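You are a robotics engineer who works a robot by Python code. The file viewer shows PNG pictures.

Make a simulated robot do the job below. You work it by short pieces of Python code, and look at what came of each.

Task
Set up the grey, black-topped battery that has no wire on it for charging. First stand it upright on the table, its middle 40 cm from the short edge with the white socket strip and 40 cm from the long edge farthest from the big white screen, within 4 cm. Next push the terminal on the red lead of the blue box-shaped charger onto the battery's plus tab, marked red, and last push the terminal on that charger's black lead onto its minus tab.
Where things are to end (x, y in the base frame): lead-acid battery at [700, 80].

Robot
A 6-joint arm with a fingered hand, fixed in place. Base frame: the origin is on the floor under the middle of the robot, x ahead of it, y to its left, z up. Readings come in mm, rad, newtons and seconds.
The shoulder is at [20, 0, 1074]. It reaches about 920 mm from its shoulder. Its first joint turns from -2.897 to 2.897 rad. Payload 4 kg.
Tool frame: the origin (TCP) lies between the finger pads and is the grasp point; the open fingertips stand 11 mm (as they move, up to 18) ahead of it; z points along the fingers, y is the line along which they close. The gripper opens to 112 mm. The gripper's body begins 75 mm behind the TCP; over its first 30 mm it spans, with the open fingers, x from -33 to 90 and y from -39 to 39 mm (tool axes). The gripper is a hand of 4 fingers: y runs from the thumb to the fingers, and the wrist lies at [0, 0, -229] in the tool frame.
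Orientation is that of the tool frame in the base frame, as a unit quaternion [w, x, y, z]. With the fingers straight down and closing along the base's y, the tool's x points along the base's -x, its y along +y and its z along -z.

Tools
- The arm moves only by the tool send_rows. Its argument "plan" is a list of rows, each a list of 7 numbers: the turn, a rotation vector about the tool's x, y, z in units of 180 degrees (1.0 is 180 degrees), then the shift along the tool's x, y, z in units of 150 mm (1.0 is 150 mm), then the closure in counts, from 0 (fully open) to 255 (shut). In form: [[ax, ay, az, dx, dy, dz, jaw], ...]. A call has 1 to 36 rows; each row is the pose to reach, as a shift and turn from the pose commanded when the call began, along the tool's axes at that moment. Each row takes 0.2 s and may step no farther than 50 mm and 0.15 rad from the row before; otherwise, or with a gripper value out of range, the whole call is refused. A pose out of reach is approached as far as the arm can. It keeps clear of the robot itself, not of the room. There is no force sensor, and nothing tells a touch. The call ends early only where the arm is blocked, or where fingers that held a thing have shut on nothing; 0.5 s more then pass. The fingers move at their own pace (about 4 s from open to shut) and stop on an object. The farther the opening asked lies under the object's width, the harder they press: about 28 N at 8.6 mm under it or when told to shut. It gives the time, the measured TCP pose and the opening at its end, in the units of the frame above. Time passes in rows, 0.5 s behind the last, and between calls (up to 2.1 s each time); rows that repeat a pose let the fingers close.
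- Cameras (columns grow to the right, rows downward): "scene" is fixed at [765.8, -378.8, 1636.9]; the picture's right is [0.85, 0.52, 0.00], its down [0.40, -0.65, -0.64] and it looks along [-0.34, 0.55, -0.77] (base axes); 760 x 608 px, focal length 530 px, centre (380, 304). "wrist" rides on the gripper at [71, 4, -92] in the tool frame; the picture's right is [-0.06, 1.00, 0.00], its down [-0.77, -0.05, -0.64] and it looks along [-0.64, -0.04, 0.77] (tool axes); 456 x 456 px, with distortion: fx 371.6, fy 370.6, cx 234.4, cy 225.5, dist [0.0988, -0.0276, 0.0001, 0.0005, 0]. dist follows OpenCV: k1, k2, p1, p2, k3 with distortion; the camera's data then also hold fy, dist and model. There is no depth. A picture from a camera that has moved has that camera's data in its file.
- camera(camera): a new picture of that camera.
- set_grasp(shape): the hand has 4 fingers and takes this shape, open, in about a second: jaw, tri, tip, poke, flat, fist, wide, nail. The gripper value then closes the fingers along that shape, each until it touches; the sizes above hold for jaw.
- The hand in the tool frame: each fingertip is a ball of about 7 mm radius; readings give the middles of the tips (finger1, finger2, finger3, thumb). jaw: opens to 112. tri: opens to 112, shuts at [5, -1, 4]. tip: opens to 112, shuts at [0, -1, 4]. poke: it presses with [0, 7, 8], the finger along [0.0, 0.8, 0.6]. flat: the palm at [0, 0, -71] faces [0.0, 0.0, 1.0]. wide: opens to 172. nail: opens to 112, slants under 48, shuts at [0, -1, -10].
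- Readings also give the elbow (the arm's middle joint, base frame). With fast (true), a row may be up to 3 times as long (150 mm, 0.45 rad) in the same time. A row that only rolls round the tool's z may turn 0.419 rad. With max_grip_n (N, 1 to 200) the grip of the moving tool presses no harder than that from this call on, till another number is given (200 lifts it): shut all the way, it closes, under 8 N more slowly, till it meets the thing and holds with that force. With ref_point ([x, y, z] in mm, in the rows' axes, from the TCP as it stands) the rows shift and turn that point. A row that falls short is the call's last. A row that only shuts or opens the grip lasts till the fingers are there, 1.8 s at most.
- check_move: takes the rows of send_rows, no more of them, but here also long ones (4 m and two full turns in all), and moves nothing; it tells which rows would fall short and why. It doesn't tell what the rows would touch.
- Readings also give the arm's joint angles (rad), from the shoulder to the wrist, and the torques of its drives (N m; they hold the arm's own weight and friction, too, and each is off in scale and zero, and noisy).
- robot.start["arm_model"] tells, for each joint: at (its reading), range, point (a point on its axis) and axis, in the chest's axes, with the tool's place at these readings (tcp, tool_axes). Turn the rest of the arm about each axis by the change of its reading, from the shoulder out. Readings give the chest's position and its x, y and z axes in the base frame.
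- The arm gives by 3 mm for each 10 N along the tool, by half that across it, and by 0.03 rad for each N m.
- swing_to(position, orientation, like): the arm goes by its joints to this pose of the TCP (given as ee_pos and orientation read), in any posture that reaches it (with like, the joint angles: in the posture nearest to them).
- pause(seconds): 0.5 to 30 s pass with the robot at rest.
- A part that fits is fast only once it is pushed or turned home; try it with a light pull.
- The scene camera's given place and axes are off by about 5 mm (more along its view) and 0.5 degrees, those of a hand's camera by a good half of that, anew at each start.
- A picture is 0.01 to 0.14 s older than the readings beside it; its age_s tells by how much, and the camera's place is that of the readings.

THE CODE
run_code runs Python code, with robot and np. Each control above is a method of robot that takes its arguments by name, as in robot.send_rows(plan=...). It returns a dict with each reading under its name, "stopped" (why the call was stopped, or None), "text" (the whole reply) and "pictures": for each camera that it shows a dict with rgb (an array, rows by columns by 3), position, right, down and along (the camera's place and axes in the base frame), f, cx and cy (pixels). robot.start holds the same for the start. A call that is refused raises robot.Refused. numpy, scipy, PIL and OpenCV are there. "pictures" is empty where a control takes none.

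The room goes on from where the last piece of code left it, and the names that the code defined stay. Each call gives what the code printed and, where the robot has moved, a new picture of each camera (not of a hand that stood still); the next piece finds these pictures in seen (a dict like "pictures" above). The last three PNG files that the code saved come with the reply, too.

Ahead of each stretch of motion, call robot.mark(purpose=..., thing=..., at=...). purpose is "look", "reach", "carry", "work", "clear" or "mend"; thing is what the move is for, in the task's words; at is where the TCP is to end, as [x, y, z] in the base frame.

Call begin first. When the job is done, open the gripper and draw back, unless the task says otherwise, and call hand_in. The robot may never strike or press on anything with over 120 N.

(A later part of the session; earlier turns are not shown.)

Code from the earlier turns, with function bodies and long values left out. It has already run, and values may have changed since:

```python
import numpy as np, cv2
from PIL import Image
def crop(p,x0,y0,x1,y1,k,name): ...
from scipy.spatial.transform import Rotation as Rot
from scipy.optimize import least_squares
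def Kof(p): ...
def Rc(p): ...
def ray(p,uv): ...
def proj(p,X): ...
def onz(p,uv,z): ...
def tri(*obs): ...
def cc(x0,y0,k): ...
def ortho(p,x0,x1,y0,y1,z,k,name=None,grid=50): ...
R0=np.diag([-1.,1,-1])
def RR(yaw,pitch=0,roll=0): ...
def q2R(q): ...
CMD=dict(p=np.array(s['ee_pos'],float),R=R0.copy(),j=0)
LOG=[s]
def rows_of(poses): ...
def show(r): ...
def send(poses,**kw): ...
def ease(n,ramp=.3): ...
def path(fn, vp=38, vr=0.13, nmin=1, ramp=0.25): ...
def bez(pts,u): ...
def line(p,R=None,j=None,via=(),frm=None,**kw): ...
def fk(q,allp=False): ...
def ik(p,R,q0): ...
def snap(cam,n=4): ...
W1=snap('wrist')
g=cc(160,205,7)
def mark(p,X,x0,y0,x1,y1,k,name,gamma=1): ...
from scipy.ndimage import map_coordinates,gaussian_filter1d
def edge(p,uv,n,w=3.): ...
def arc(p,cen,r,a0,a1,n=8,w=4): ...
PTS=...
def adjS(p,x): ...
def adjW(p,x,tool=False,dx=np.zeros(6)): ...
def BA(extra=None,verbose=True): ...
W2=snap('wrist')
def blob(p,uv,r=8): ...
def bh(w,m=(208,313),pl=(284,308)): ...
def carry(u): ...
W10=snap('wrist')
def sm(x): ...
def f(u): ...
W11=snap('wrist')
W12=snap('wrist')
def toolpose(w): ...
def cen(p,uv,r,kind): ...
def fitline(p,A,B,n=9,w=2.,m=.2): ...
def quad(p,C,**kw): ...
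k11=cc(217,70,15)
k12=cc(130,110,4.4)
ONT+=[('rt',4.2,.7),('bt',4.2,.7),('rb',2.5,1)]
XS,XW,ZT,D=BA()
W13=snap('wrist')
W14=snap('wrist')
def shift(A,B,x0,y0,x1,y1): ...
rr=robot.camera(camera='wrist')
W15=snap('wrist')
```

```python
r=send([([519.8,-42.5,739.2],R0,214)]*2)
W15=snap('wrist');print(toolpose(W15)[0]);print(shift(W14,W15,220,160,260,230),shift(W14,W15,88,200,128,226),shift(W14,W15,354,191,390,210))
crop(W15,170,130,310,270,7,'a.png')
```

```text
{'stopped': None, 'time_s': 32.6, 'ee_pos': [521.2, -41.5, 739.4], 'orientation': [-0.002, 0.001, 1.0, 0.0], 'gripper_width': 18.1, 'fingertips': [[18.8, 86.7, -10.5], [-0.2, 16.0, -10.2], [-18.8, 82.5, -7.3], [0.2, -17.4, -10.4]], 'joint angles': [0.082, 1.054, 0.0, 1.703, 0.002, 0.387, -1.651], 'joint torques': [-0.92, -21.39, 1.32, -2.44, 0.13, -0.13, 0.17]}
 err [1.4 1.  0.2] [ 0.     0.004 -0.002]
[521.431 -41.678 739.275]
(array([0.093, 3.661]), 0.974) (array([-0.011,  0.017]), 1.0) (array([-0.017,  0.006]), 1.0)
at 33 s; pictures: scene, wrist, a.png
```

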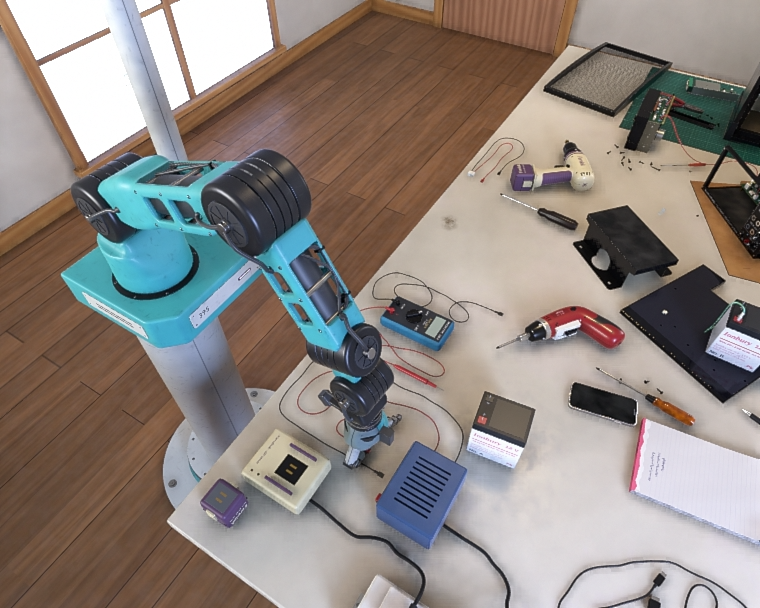

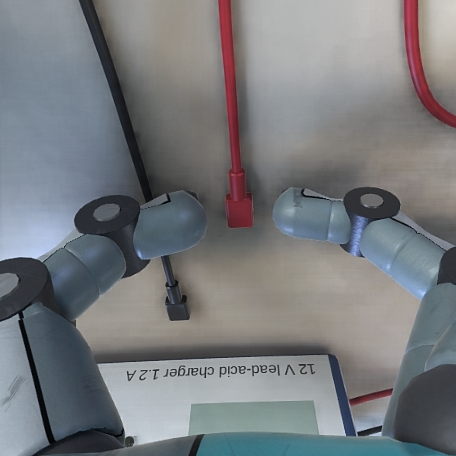

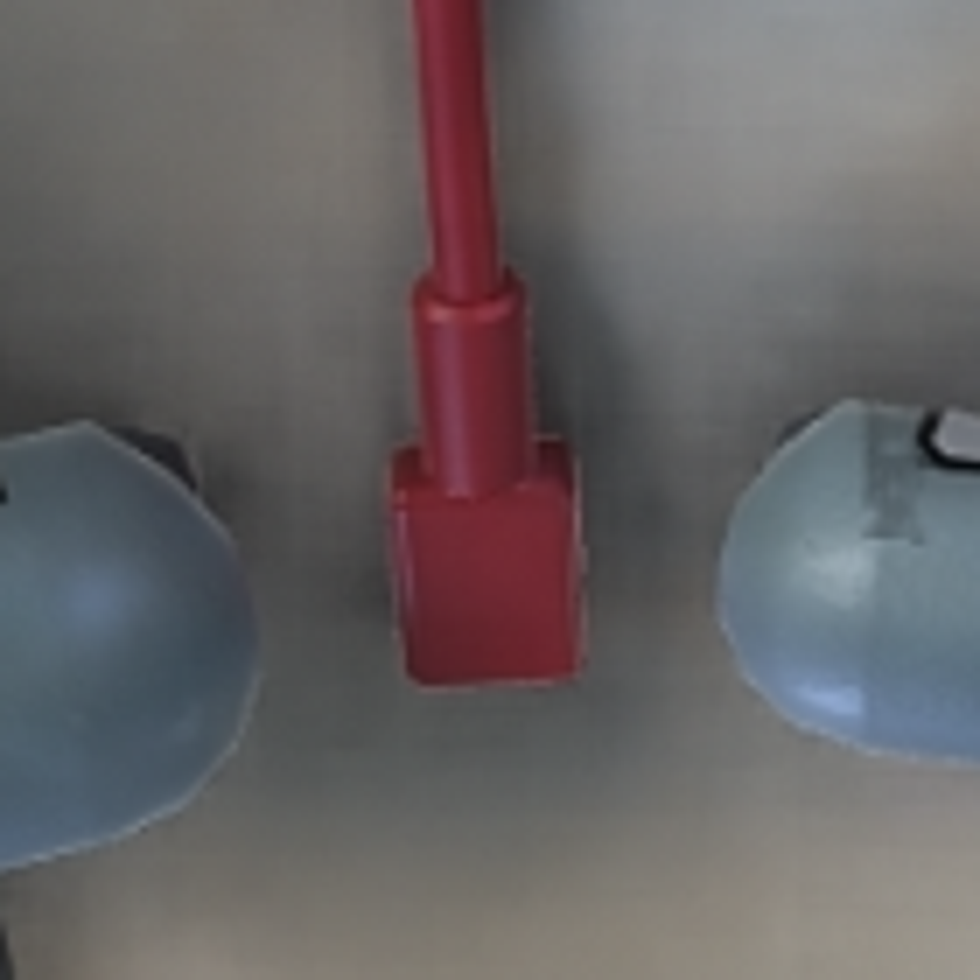

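```python
r=send([([519.8,-42.5,736.5],R0,214)]*2)
W16=snap('wrist');print(toolpose(W16)[0]);print(shift(W15,W16,220,160,260,235),shift(W15,W16,88,200,128,226),shift(W15,W16,354,191,390,210))
crop(W16,170,130,310,270,7,'a.png')
```

```text
{'stopped': None, 'time_s': 33.1, 'ee_pos': [521.4, -43.2, 737.5], 'orientation': [-0.001, 0.002, 1.0, 0.0], 'gripper_width': 17.9, 'fingertips': [[19.2, 85.9, -11.4], [-0.2, 16.0, -10.2], [-18.8, 84.7, -8.5], [0.2, -17.4, -10.4]], 'joint angles': [0.084, 1.058, 0.0, 1.705, 0.0, 0.38, -1.653], 'joint torques': [-1.32, -19.87, 1.35, -2.17, 0.05, 0.04, 0.08]}
 err [ 1.6 -0.7  1. ] [ 0.     0.002 -0.004]
[520.915 -42.52  736.991]
(array([2.224, 6.535]), 0.966) (array([ 0.033, -0.005]), 0.999) (array([ 0.017, -0.006]), 1.0)
at 33 s; pictures: scene, wrist, a.png
```

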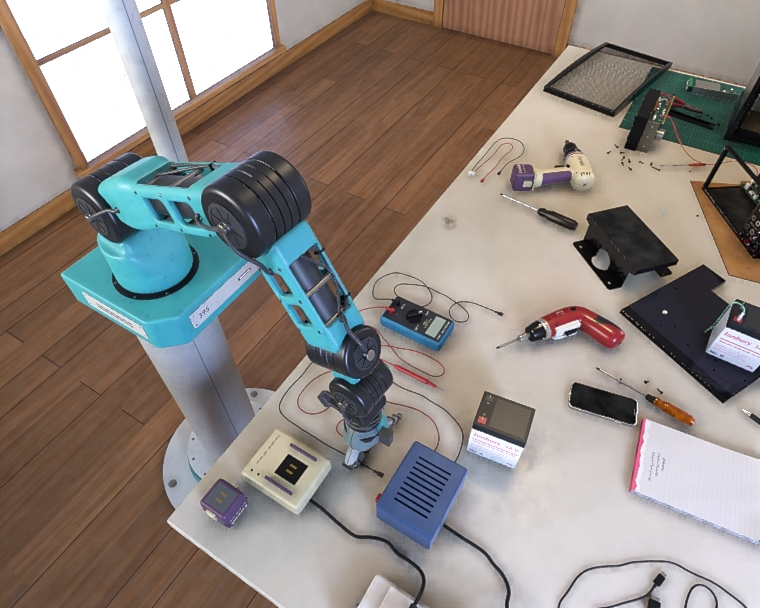

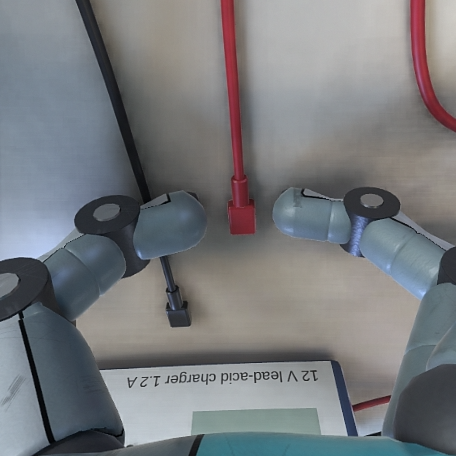

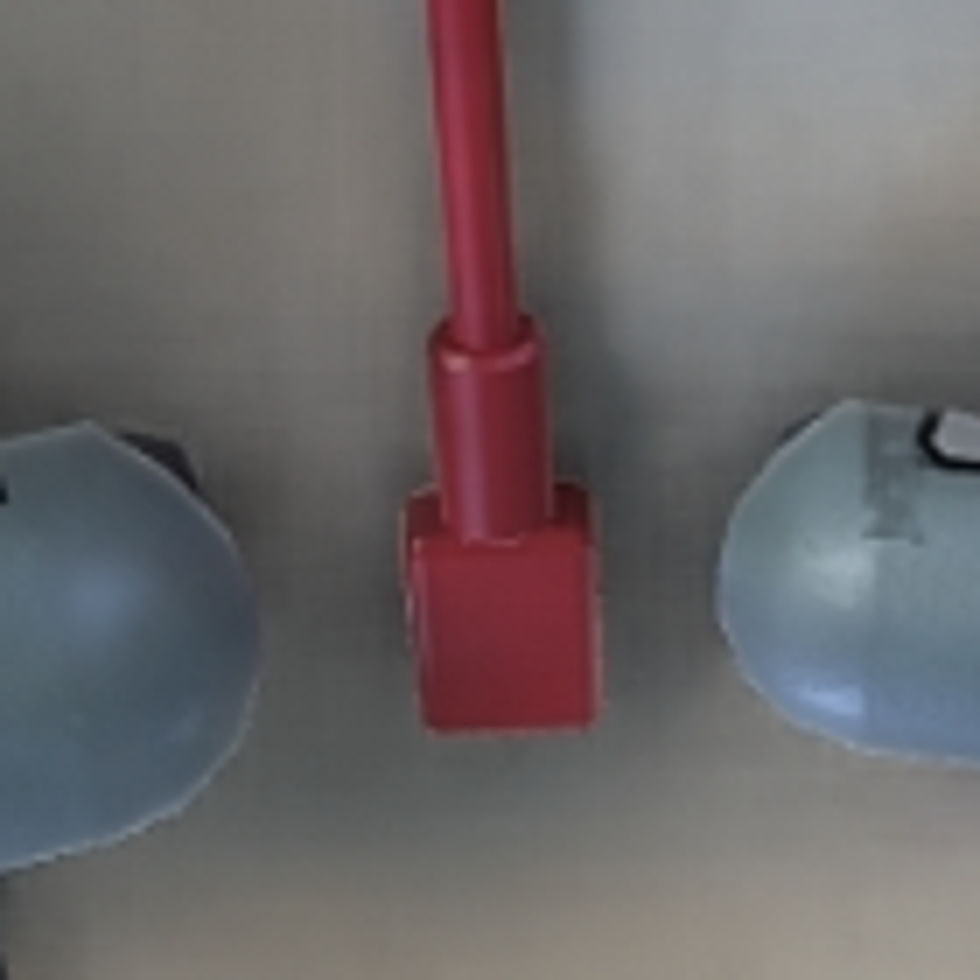

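```python
r=send([([520.3,-42.3,736.5],R0,255)]*2,max_grip_n=5)
W17=snap('wrist');print(toolpose(W17)[0])
crop(W17,170,130,310,270,7,'a.png')
```

```text
{'stopped': None, 'time_s': 34.7, 'ee_pos': [520.8, -41.4, 737.1], 'orientation': [-0.001, 0.0, 1.0, 0.004], 'gripper_width': 2.8, 'fingertips': [[18.6, 82.7, -7.6], [0.0, 6.0, -10.0], [-18.2, 82.8, -7.0], [-0.1, -11.8, -10.0]], 'joint angles': [0.087, 1.058, 0.0, 1.705, -0.009, 0.382, -1.655], 'joint torques': [1.15, -19.44, 1.42, -2.36, 1.03, 0.02, 0.11]}
 err [0.5 0.9 0.6] [0.008 0.002 0.   ]
[520.641 -41.176 737.101]
at 35 s; pictures: scene, wrist, a.png
```

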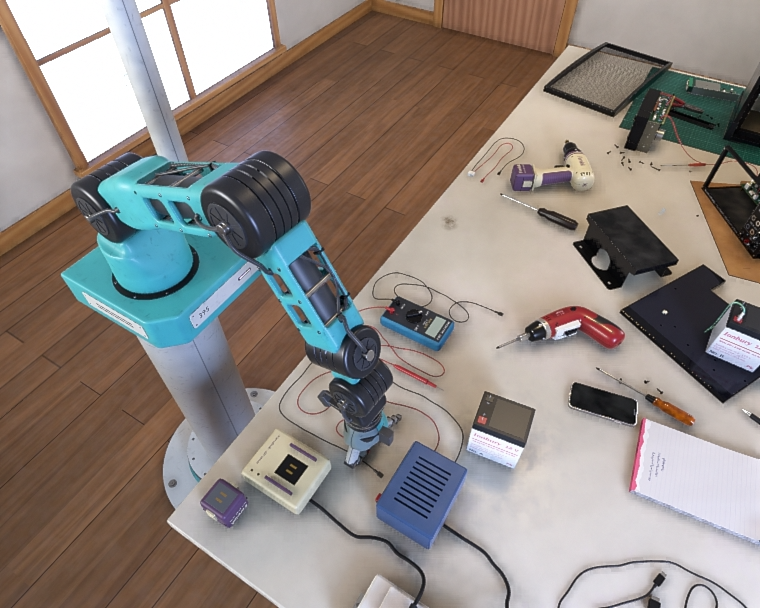

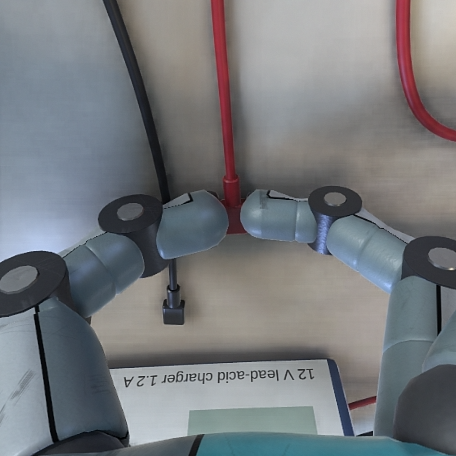

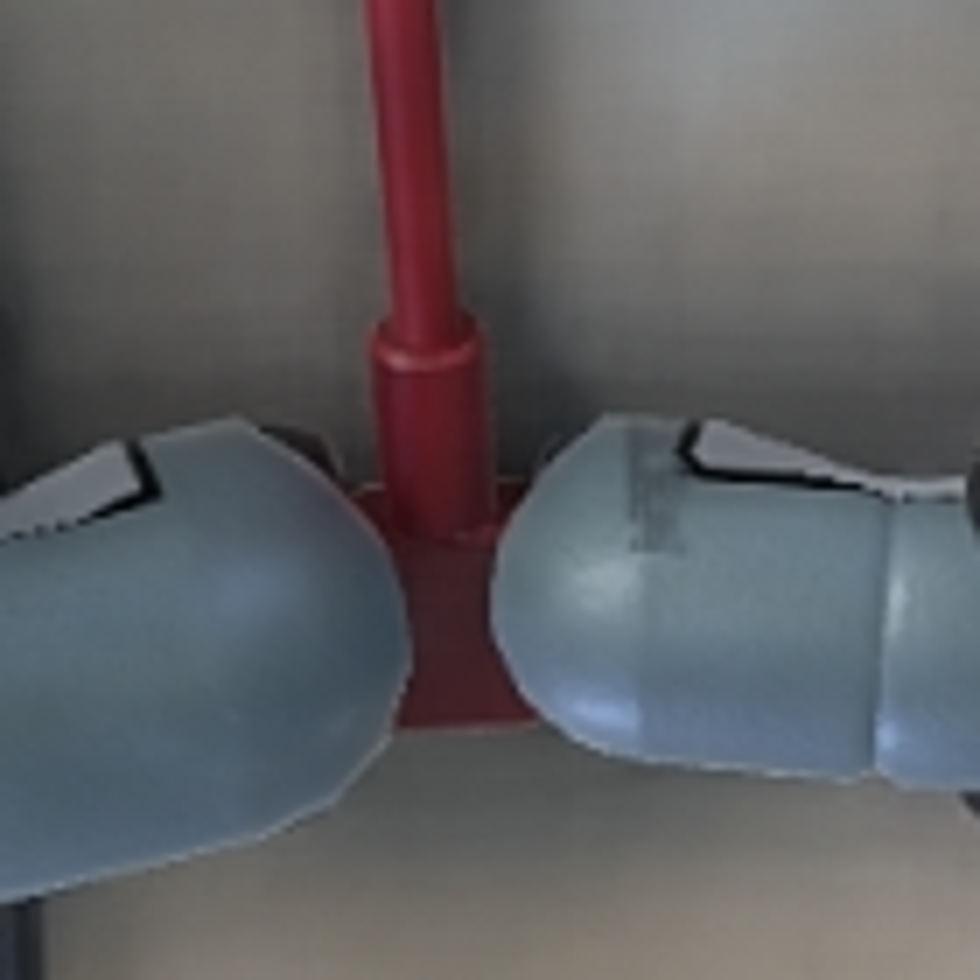

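```python
robot.mark(purpose='carry',thing="terminal on the charger's red lead",at=[690,66,870])
r=send([([520.3,-42.3,z],R0,255) for z in (740,747,755,763,770)])
W18=snap('wrist');S18=snap('scene');print(toolpose(W18)[0])
crop(W18,170,130,310,270,7,'a.png');crop(S18,325,410,395,480,13,'b.png')
```

```text
{'stopped': None, 'time_s': 36.2, 'ee_pos': [522.8, -42.9, 770.0], 'orientation': [-0.001, 0.001, 1.0, -0.001], 'gripper_width': 1.9, 'fingertips': [[18.6, 71.6, 0.6], [-0.4, 7.3, -9.1], [-18.7, 68.4, 1.0], [-0.1, -11.8, -10.0]], 'joint angles': [0.084, 0.988, 0.0, 1.724, 0.002, 0.431, -1.653], 'joint torques': [-0.34, -20.5, 1.29, -3.23, 0.06, 0.07, 0.12]}
 err [ 2.5 -0.6  0. ] [-0.002  0.002 -0.002]
[522.316 -42.738 769.586]
at 36 s; pictures: scene, wrist, a.png, b.png
```

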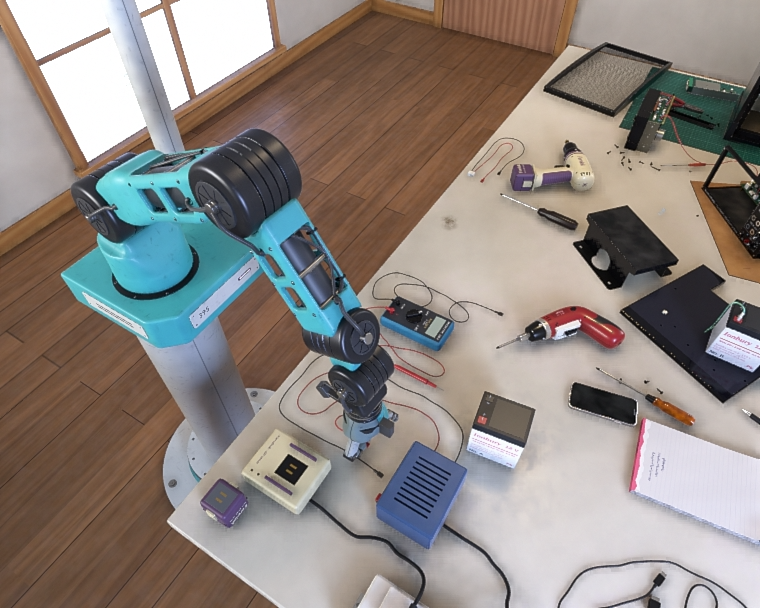

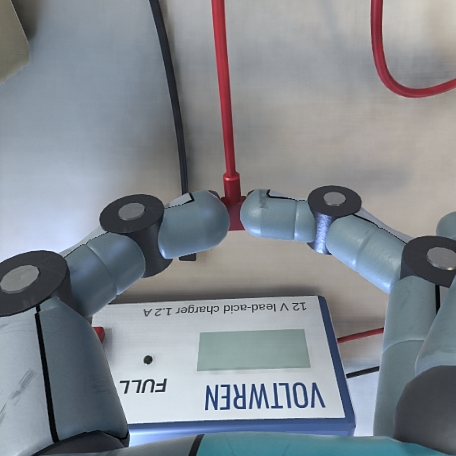

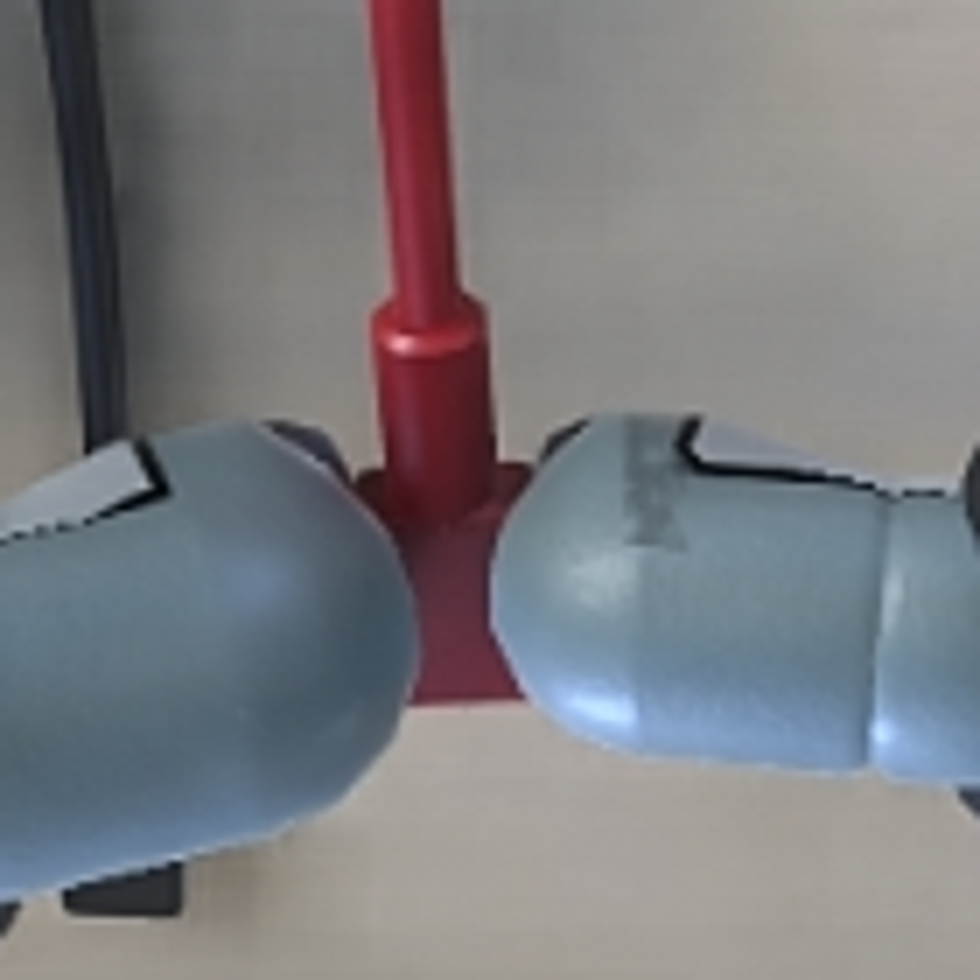

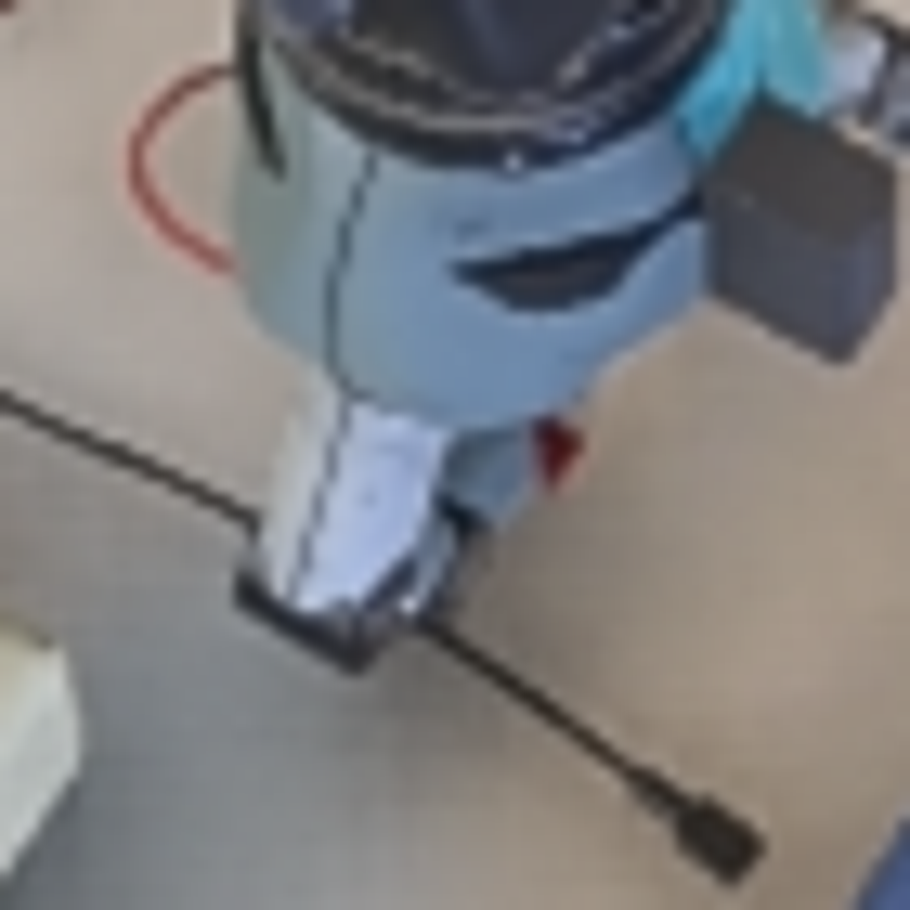

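```python
def HR(az,pitch,roll): return Rot.from_euler('ZY',[az,-pitch]).as_matrix()@R0@Rot.from_euler('z',roll).as_matrix()
def azi(p): return np.arctan2(p[1]+.3,p[0]+.9-20)
p0=CMD['p'].copy()
def f(u):
    p=bez([p0,[520,-42,890],[570,-10,925],[670,55,925],[686,64.5,888]],u)
    k=np.clip((u-.03)/.97,0,1)
    return p,HR(azi(p),np.pi/2*k,azi(p0)*(1-k)+np.pi*k),255
P=path(f,vp=35,vr=.146,ramp=.12);print(len(P),robot.check_move(plan=rows_of(P))['text'])
q=np.array(LOG[-1]['joint angles'])
for p,R,j in P[::3]+P[-1:]:
    q,er=ik(p,R,q);print(p,q,er,fk(q,True)[2][5])
print(ik([688,65,850],HR(azi([688,65]),np.pi/2,np.pi),q))
```

```text
27 every row is in reach
fingertips at the last pose, as now bent (base frame): [[694.0, -7.0, 906.0], [679.0, 57.0, 887.0], [695.0, -4.0, 868.0], [675.0, 75.0, 887.0]]
[520.373 -42.22  778.299] [ 0.084  0.965  0.     1.739  0.     0.437 -1.655] 0.0 [ 520.353  -42.214 1007.099]
[524.89  -39.151 822.701] [ 0.078  0.833  0.     1.883 -0.     0.271 -1.337] 0.0 [ 489.619  -36.432 1048.75 ]
[537.851 -30.688 860.173] [ 0.059  0.733  0.     2.006 -0.     0.052 -0.935] 0.0 [ 459.337  -26.073 1075.031]
[558.42  -17.358 886.77 ] [ 0.032  0.69   0.     2.084 -0.    -0.181 -0.528] 0.0 [ 439.067  -13.563 1081.936]
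[584.692  -0.373 903.439] [ 0.001  0.704  0.     2.121 -0.    -0.43  -0.12 ] 0.0 [ 429.151   -0.332 1071.237]
[613.838  18.439 911.327] [-0.031  0.767  0.     2.119 -0.001 -0.689  0.284] 0.0 [ 428.59    12.623 1045.487]
[642.496  36.891 911.579] [-0.059  0.87   0.     2.077 -0.001 -0.944  0.682] 0.0 [ 435.128   24.538 1007.471]
[667.02   52.596 905.107] [-0.081  0.999  0.     1.999 -0.002 -1.186  1.074] 0.0 [445.568  34.53  959.712]
[683.202  62.8   892.858] [-0.098  1.142  0.     1.894  0.023 -1.409  1.479] 0.0 [455.786  41.199 905.691]
[686.   64.5 888. ] [-0.097  1.188  0.     1.858  0.005 -1.475  1.575] 0.0 [458.272  42.378 888.012]
(array([-0.097,  1.284,  0.   ,  1.784,  0.004, -1.498,  1.574]), np.float64(0.0))
at 36 s; pictures: scene, wrist
```

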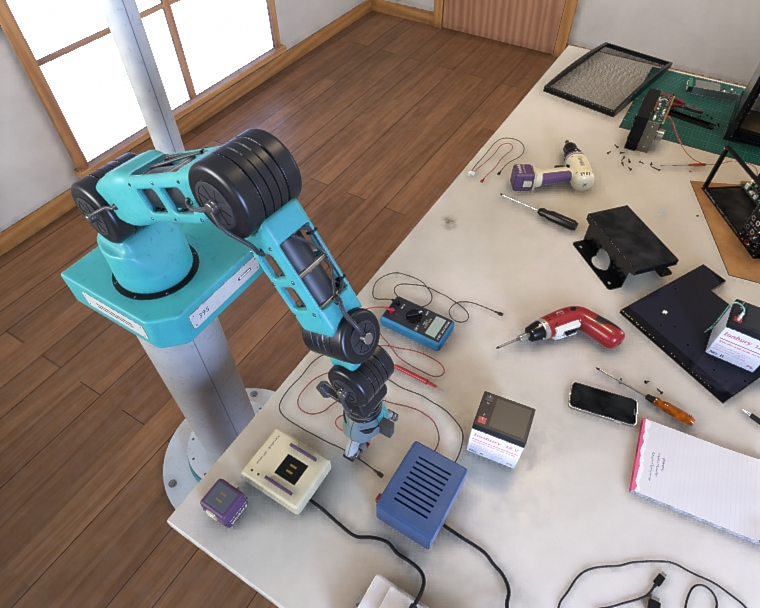

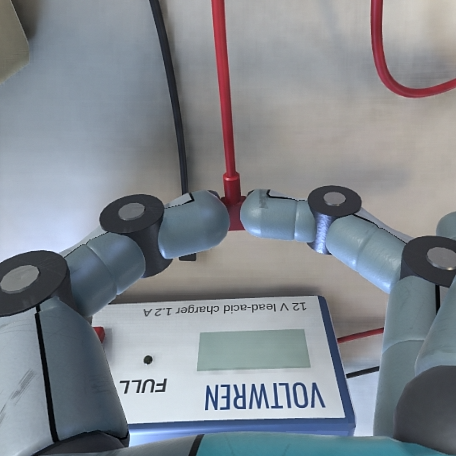

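```python
robot.mark(purpose='carry',thing="terminal on the charger's red lead",at=[686,64.5,888])
r=send(P,max_grip_n=7)
W19=snap('wrist');S19=snap('scene');print(toolpose(W19)[0])
crop(W19,110,130,350,370,4.2,'a.png');crop(S19,440,340,560,460,8,'b.png')
```

```text
{'stopped': None, 'time_s': 42.2, 'ee_pos': [686.7, 67.4, 886.7], 'orientation': [-0.035, 0.706, 0.035, 0.707], 'gripper_width': 1.9, 'fingertips': [[19.0, 64.6, 3.0], [0.1, 5.8, -8.7], [-19.7, 65.6, 2.7], [-0.1, -11.8, -10.0]], 'joint angles': [-0.098, 1.194, 0.0, 1.848, -0.014, -1.471, 1.557], 'joint torques': [-0.35, -21.77, 1.44, -2.1, 0.1, -0.84, 0.11]}
 err [ 0.7  2.9 -1.3] [ 0.    -0.001  0.002]
[687.113  67.339 886.234]
at 42 s; pictures: scene, wrist, a.png, b.png
```

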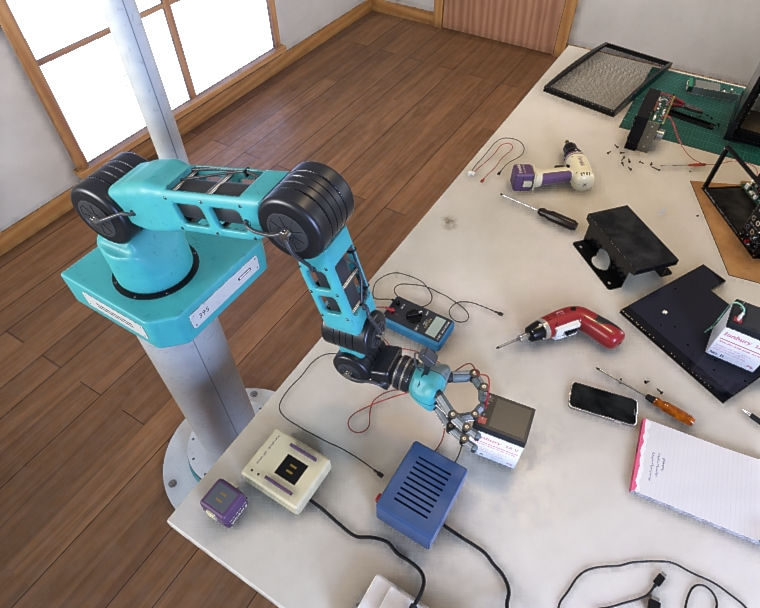

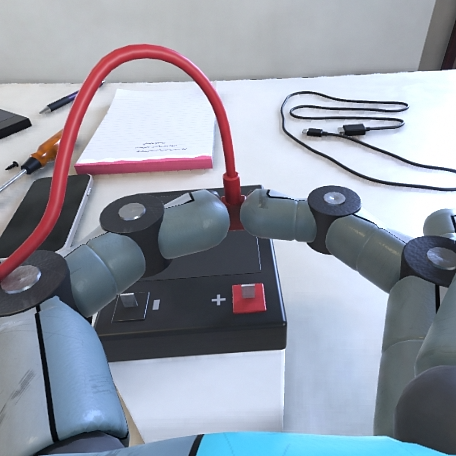

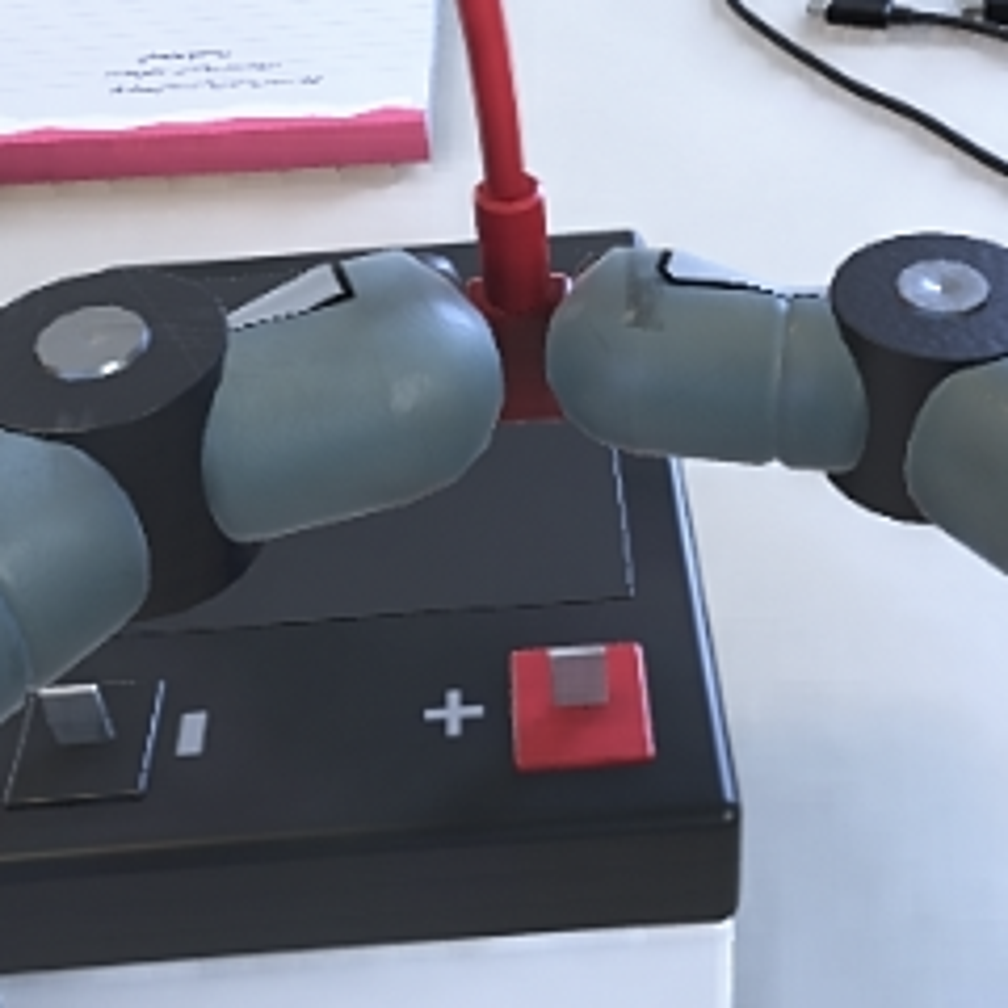

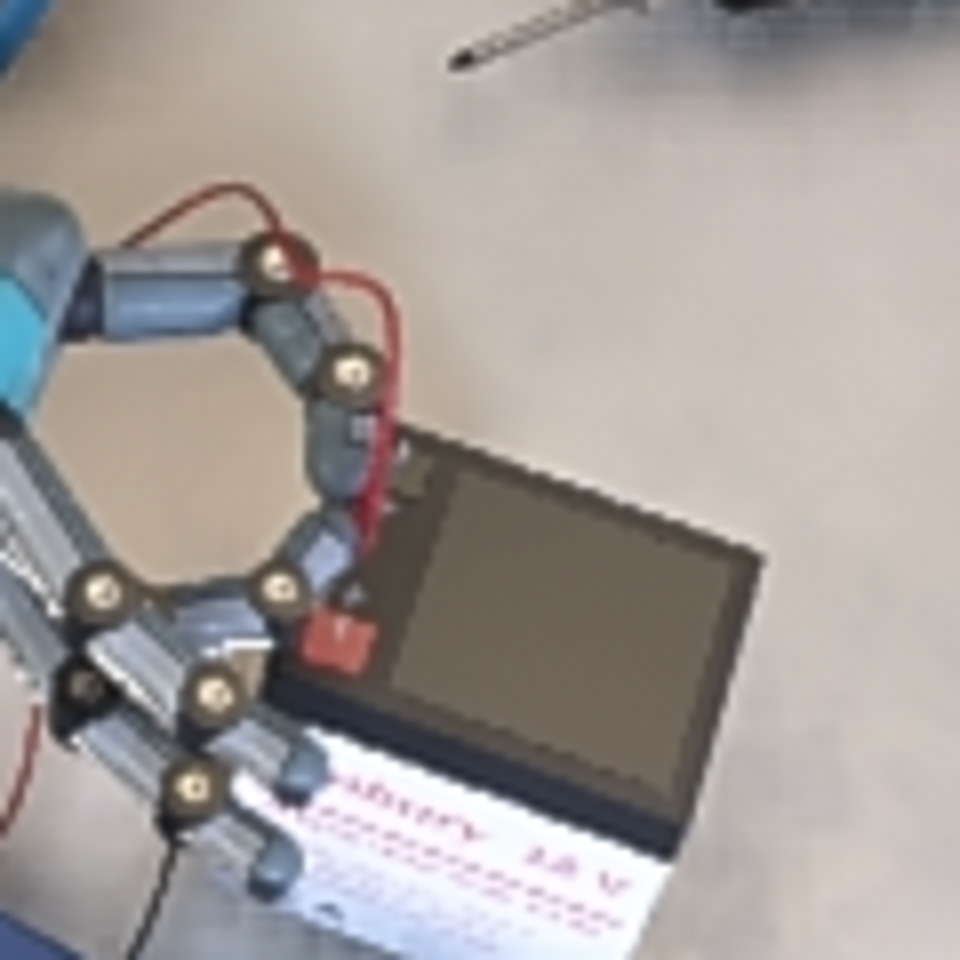

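```python
mark(W19,None,205,160,265,245,12,'a.png',.6)
mark(W19,None,205,272,275,322,15,'b.png',.8)
mark(W19,None,105,280,170,330,15,'c.png',.6)
```

```text
at 42 s; pictures: a.png, b.png, c.png
```

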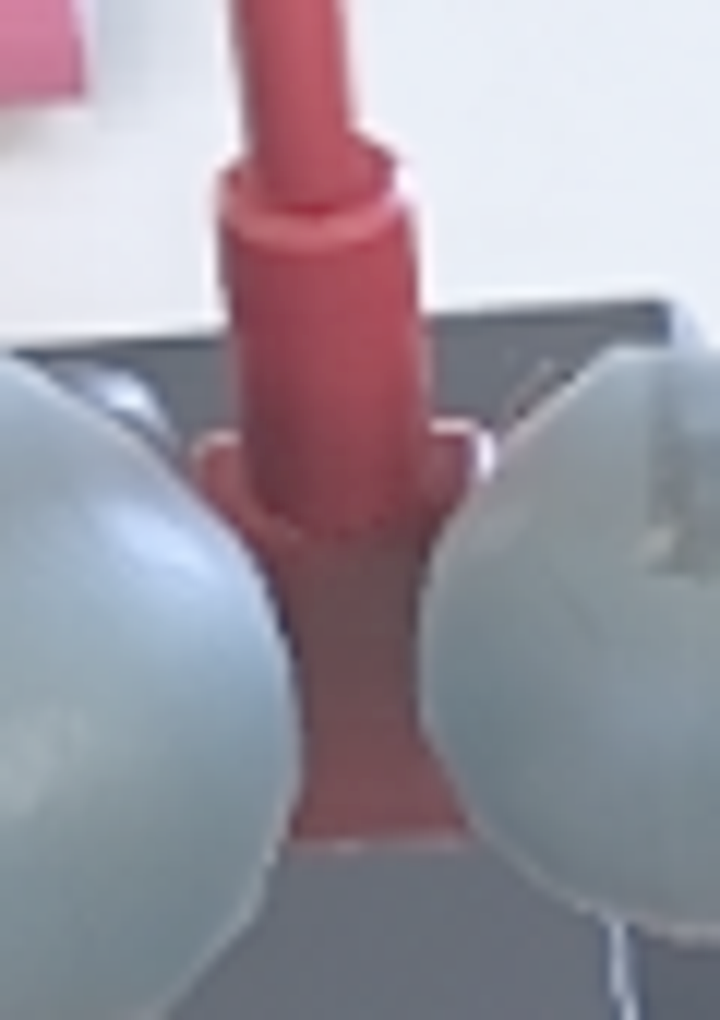

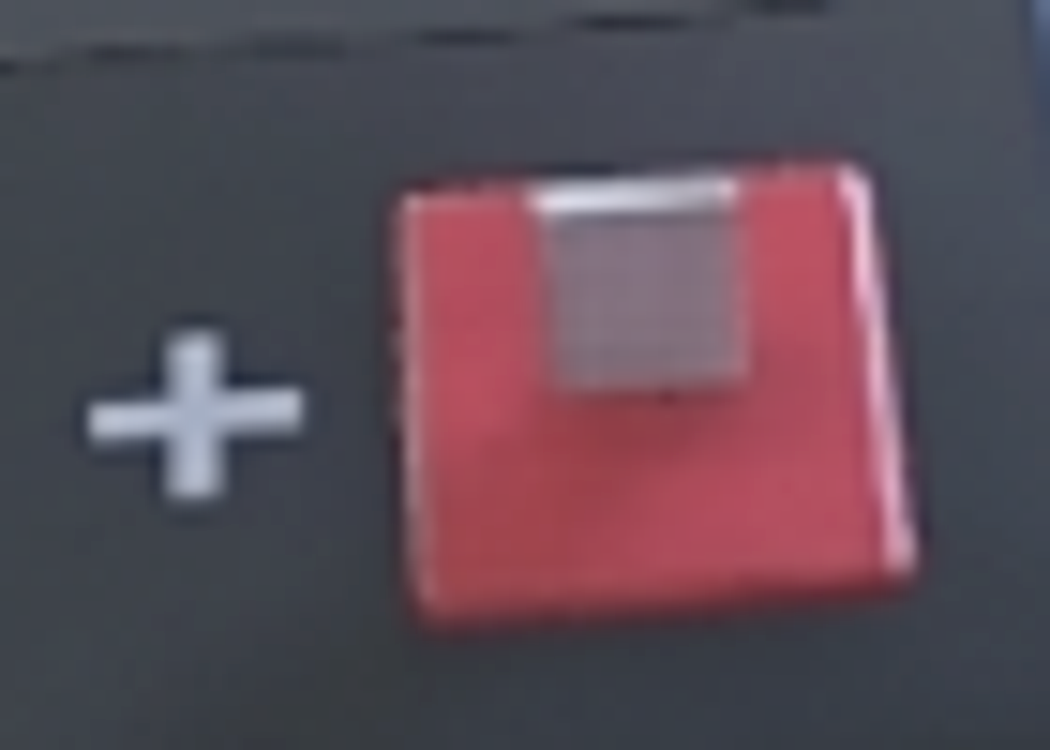

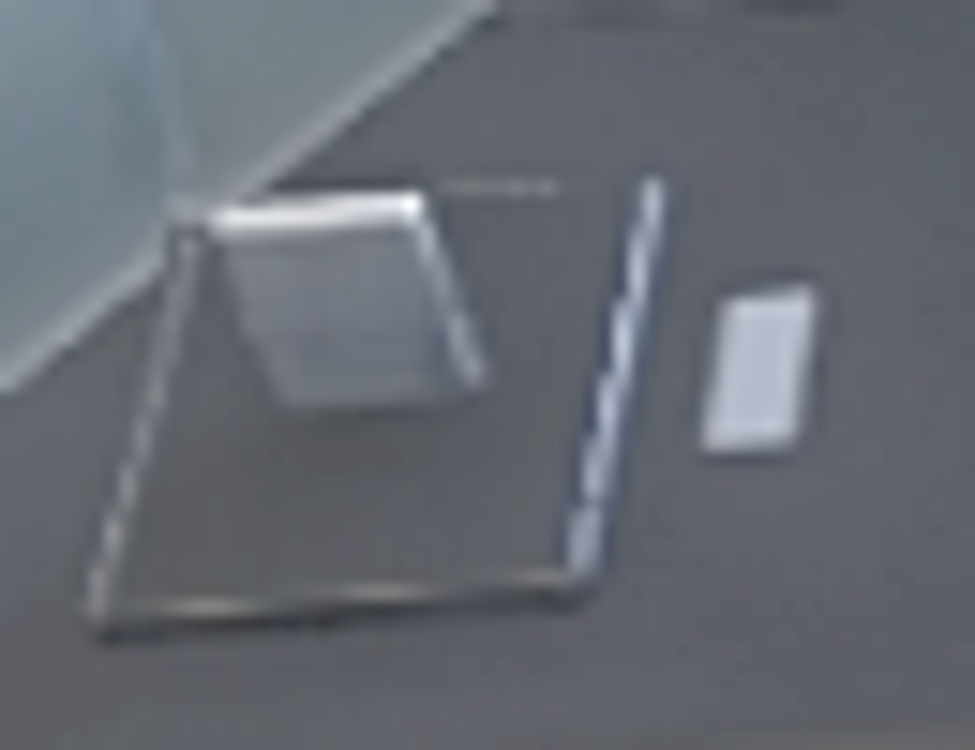

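```python
mark(W16,None,210,160,270,245,12,'a.png',.6)
mark(W10,None,140,288,215,343,14,'b.png',.7)
mark(W10,None,265,283,350,338,12,'c.png',.7)
```

```text
at 42 s; pictures: a.png, b.png, c.png
```

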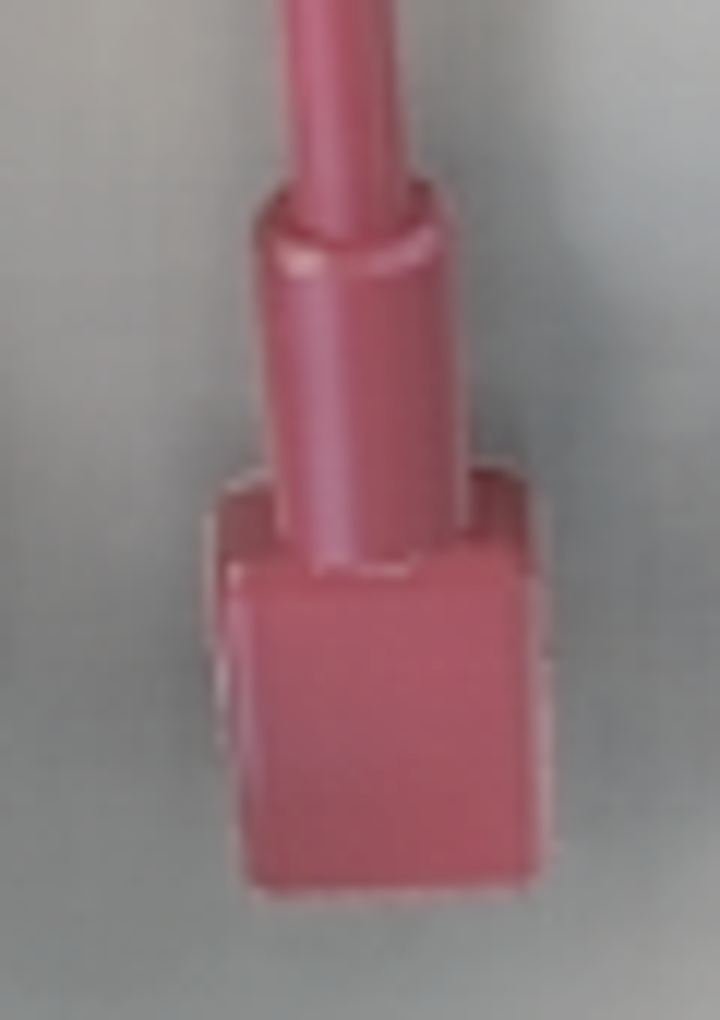

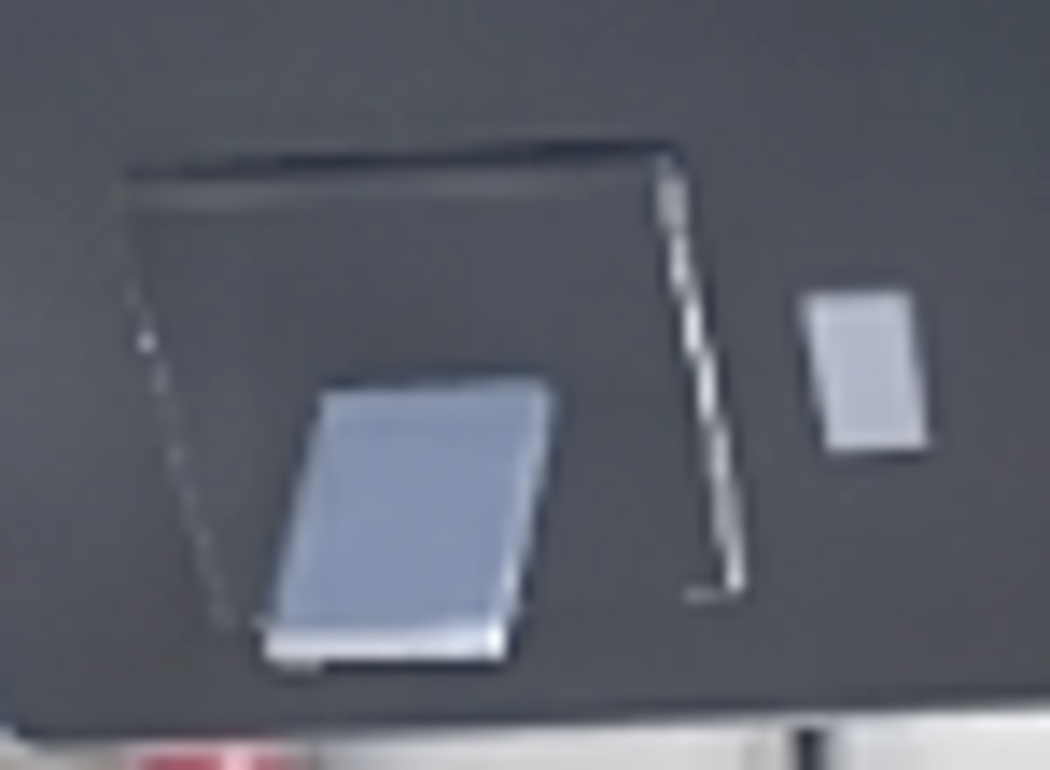

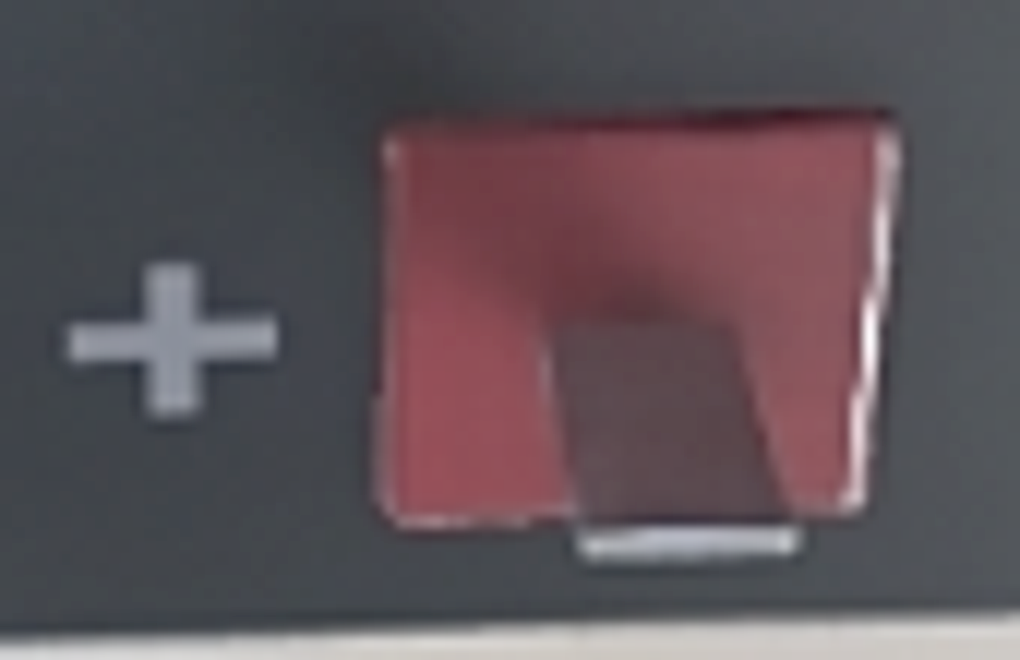

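```python
kb=cc(205,272,15);kc=cc(105,280,15);k16=cc(210,160,12);k10m=cc(140,288,14);k10p=cc(265,283,12);k7=cc(170,130,7)
PTS['plus2'].append((W19,cen(W19,kb(196,415),9,'light')));PTS['minus2'].append((W19,cen(W19,kc(757,371),6,'light')))
print(PTS['plus2'][-1][1],kb(196,415),PTS['minus2'][-1][1],kc(757,371))
PTS['minus2'][-1]=(W19,kc(757,371))
PTS['pt2']=[(W10,k10p(690,541)),(W19,kb(637,196))]
PTS['mt2']=[(W10,k10m(385,642)),(W19,kc(317,213))]
PTS['mt'].append((W2,cc(135,322,13)(381,664)))
PTS['pt']=[(W1,g(906,254)),(W2,cc(272,318,10)(649,499))]
PTS['rt']+=[(W13,k7(491,616)),(W14,k7(493,654)),(W16,k16(397,888))]
PTS['rb']+=[(W13,k7(466,240)),(W14,k7(468,272)),(W16,k16(353,225))]
PTS['r2']=[(W11,k11(368,460)),(W12,k12(462,174)),(W13,k7(479,386)),(W14,k7(479,417)),(W16,k16(375,478))]
ONT=[o for o in ONT if o[0] not in('rt','bt','rb')]+[('r2',.3,.3),('rt',3.7,.7),('bt',3.7,.7),('rb',2.2,.5)]
XS,XW,ZT,D=BA()
print(np.linalg.norm(D['pt']-D['mt']),np.linalg.norm(D['pt2']-D['mt2']),np.linalg.norm(D['plus']-D['minus']),np.linalg.norm(D['plus2']-D['minus2']))
S19=snap('scene',12)
mark(adjS(S19,XS),np.array([D['pt2']+[0,0,z] for z in (-6.5,0,30,40,50)]),470,390,500,430,26,'a.png',.8)
```

```text
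[217.668 299.209] (217.56666666666666, 299.1666666666667) [155.118 304.242] (154.96666666666667, 304.23333333333335)
cost 21.35773311915538 292 
scene [-2.233  0.956  5.076 -0.003  0.004 -0.001] [2.591 1.82  2.881 0.003 0.003 0.001] 
wrist [-6.054 -3.243 -0.048 -0.001 -0.    -0.002] [0.395 0.368 0.393 0.002 0.002 0.002] 
rad [6.475 8.204] zt 740.1697919635626 0.677012261449373
b1 [349.67  491.729 740.888]
b2 [353.87  558.387 740.422]
b3 [437.495 485.834 740.823]
plus [428.888 531.704 841.234]
minus [427.729 508.448 841.046]
mt [427.334 499.068 847.815]
red [429.437 543.137 841.823]
l1 [349.01  491.701 825.468]
l2 [437.364 486.104 825.249]
probe [587.153 138.242 745.212]
drill [636.622 269.902 764.708]
plug [605.126 375.757 743.198]
lcd0 [599.113 -64.85  763.388]
lcd1 [599.738 -18.992 763.048]
lcd2 [599.764 -18.841 780.872]
lcd3 [598.934 -64.801 781.452]
led [599.285 -85.738 775.429]
rt [529.831 -42.049 743.652]
bt [574.729 -67.825 743.785]
rb [510.905 -42.    742.525]
plus2 [684.251  77.497 840.808]
minus2 [680.962 100.63  840.736]
pt2 [685.833  66.292 847.824]
mt2 [679.835 109.771 847.755]
pt [429.931 543.042 847.857]
r2 [519.445 -41.972 740.436]
44.05003287334255 43.89080424043789 23.285943697059295 23.36578474620201
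at 42 s; pictures: a.png
```

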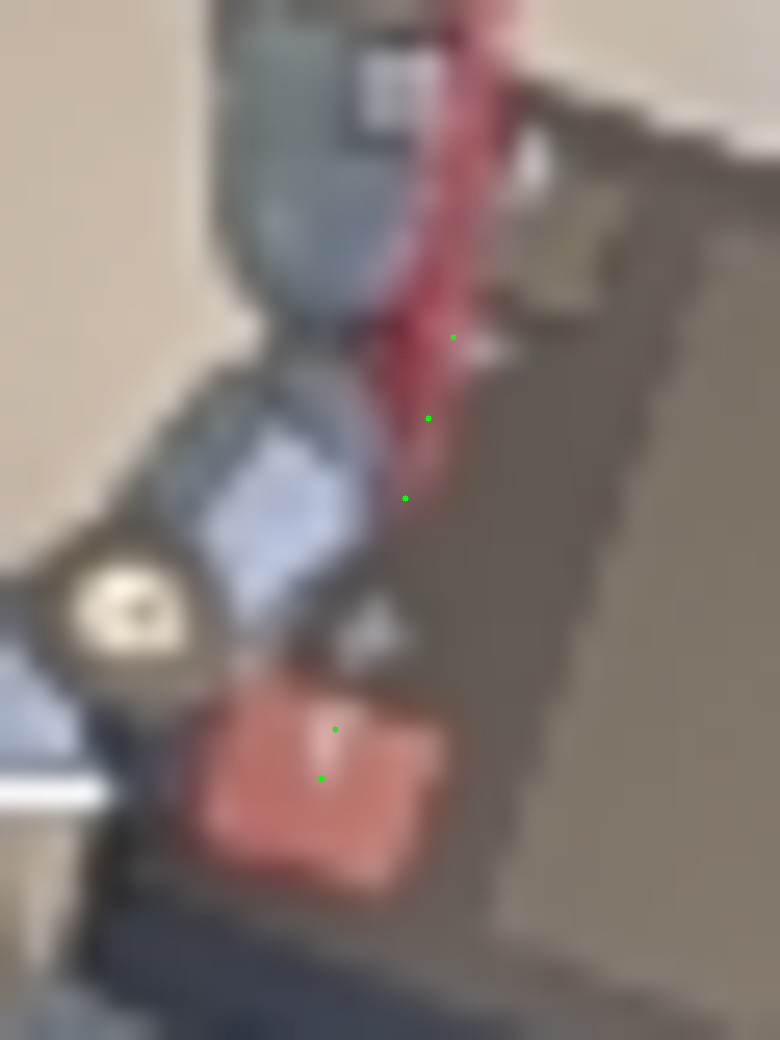

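```python
BM={k:D[k].copy() for k in('plus2','minus2','pt2','mt2')}
def locate(w,obs):
    def f(x):
        q=adjW(w,XW,dx=x);return np.concatenate([x[:3]/1.0,x[3:]/.002]+[(proj(q,BM[k])[0]-uv)/.2 for k,uv in obs.items()])
    o=least_squares(f,np.zeros(6),x_scale=[1,1,1,.002,.002,.002]);x=o.x;p,R=toolpose(w);w['dx']=x
    print('dx',x,'res px',o.fun[6:]*.2)
    w['P']=p+x[:3];w['RT']=Rot.from_rotvec(x[3:]).as_matrix()@R;return w['P'],w['RT']
p,R=locate(W19,{k:PTS[k][-1][1] for k in BM});print(p,'tab in tool',R.T@(BM['pt2']-p))
WT=adjW(W19,XW,True);ka=cc(205,160,12)
p16,R16=toolpose(W16);print([R16.T@(D[k]-p16) for k in('rt','r2','rb')])
for zc in(-4,-3.2,-2.5):
    print(zc,onz(WT,ka(372,836),zc-1.6),onz(WT,ka(343,432),zc+1.6),onz(WT,ka(313,187),zc))
# scene: radial profile of redness in the vertical plane through the tab
def prof(S,base,az,zs,lat=0):
    Sc=adjS(S,XS);er=np.array([np.cos(az),np.sin(az),0]);el=np.array([-er[1],er[0],0]);rs=np.arange(-10,10.01,.25);out=[]
    im=S['f32'];red=im[...,0]-im[...,1]
    for z in zs:
        uv=proj(Sc,base+el*lat+np.outer(rs,er)+[0,0,z]);v=map_coordinates(red,[uv[:,1],uv[:,0]],order=3)
        w=np.clip(v-.4*v.max(),0,.3*v.max());out.append((z,round((w*rs).sum()/w.sum(),2),round(v.max())))
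    return [(a_,float(b_),c_) for a_,b_,c_ in out]
print(prof(S19,BM['pt2'],.137,[-12,-10,-8,-6,-4,-2,0]))
print(prof(S19,BM['pt2'],.137,range(30,62,3),3.3))
```

```text
dx [ 0.128 -0.251 -0.173 -0.    -0.     0.   ] res px [-0.083  0.01   0.081  0.006  0.035 -0.019 -0.029  0.004]
[687.241  67.088 886.061] tab in tool [-38.236   0.645  -1.502]
[array([-8.904,  0.497, -6.676]), array([ 1.477,  0.544, -3.442]), array([10.02 ,  0.492, -5.516])]
-4 [-8.034 -1.683 -5.6  ] [ 2.195 -1.756 -2.4  ] [10.205 -1.914 -4.   ]
-3.2 [-8.72  -1.723 -4.8  ] [ 1.627 -1.796 -1.6  ] [ 9.7   -1.956 -3.2  ]
-2.5 [-9.32  -1.759 -4.1  ] [ 1.13 -1.83 -0.9 ] [ 9.258 -1.992 -2.5  ]
[(-12, -0.24, 81), (-10, -0.18, 78), (-8, -0.18, 77), (-6, -0.17, 77), (-4, -0.12, 76), (-2, 0.01, 73), (0, 0.2, 68)]
[(30, -0.04, 47), (33, -0.63, 56), (36, -1.22, 67), (39, -1.5, 75), (42, -1.62, 78), (45, -1.7, 82), (48, -1.72, 82), (51, -1.75, 75), (54, -1.89, 68), (57, -2.07, 66), (60, -2.19, 68)]
at 42 s; pictures: none, as the robot has not moved
```

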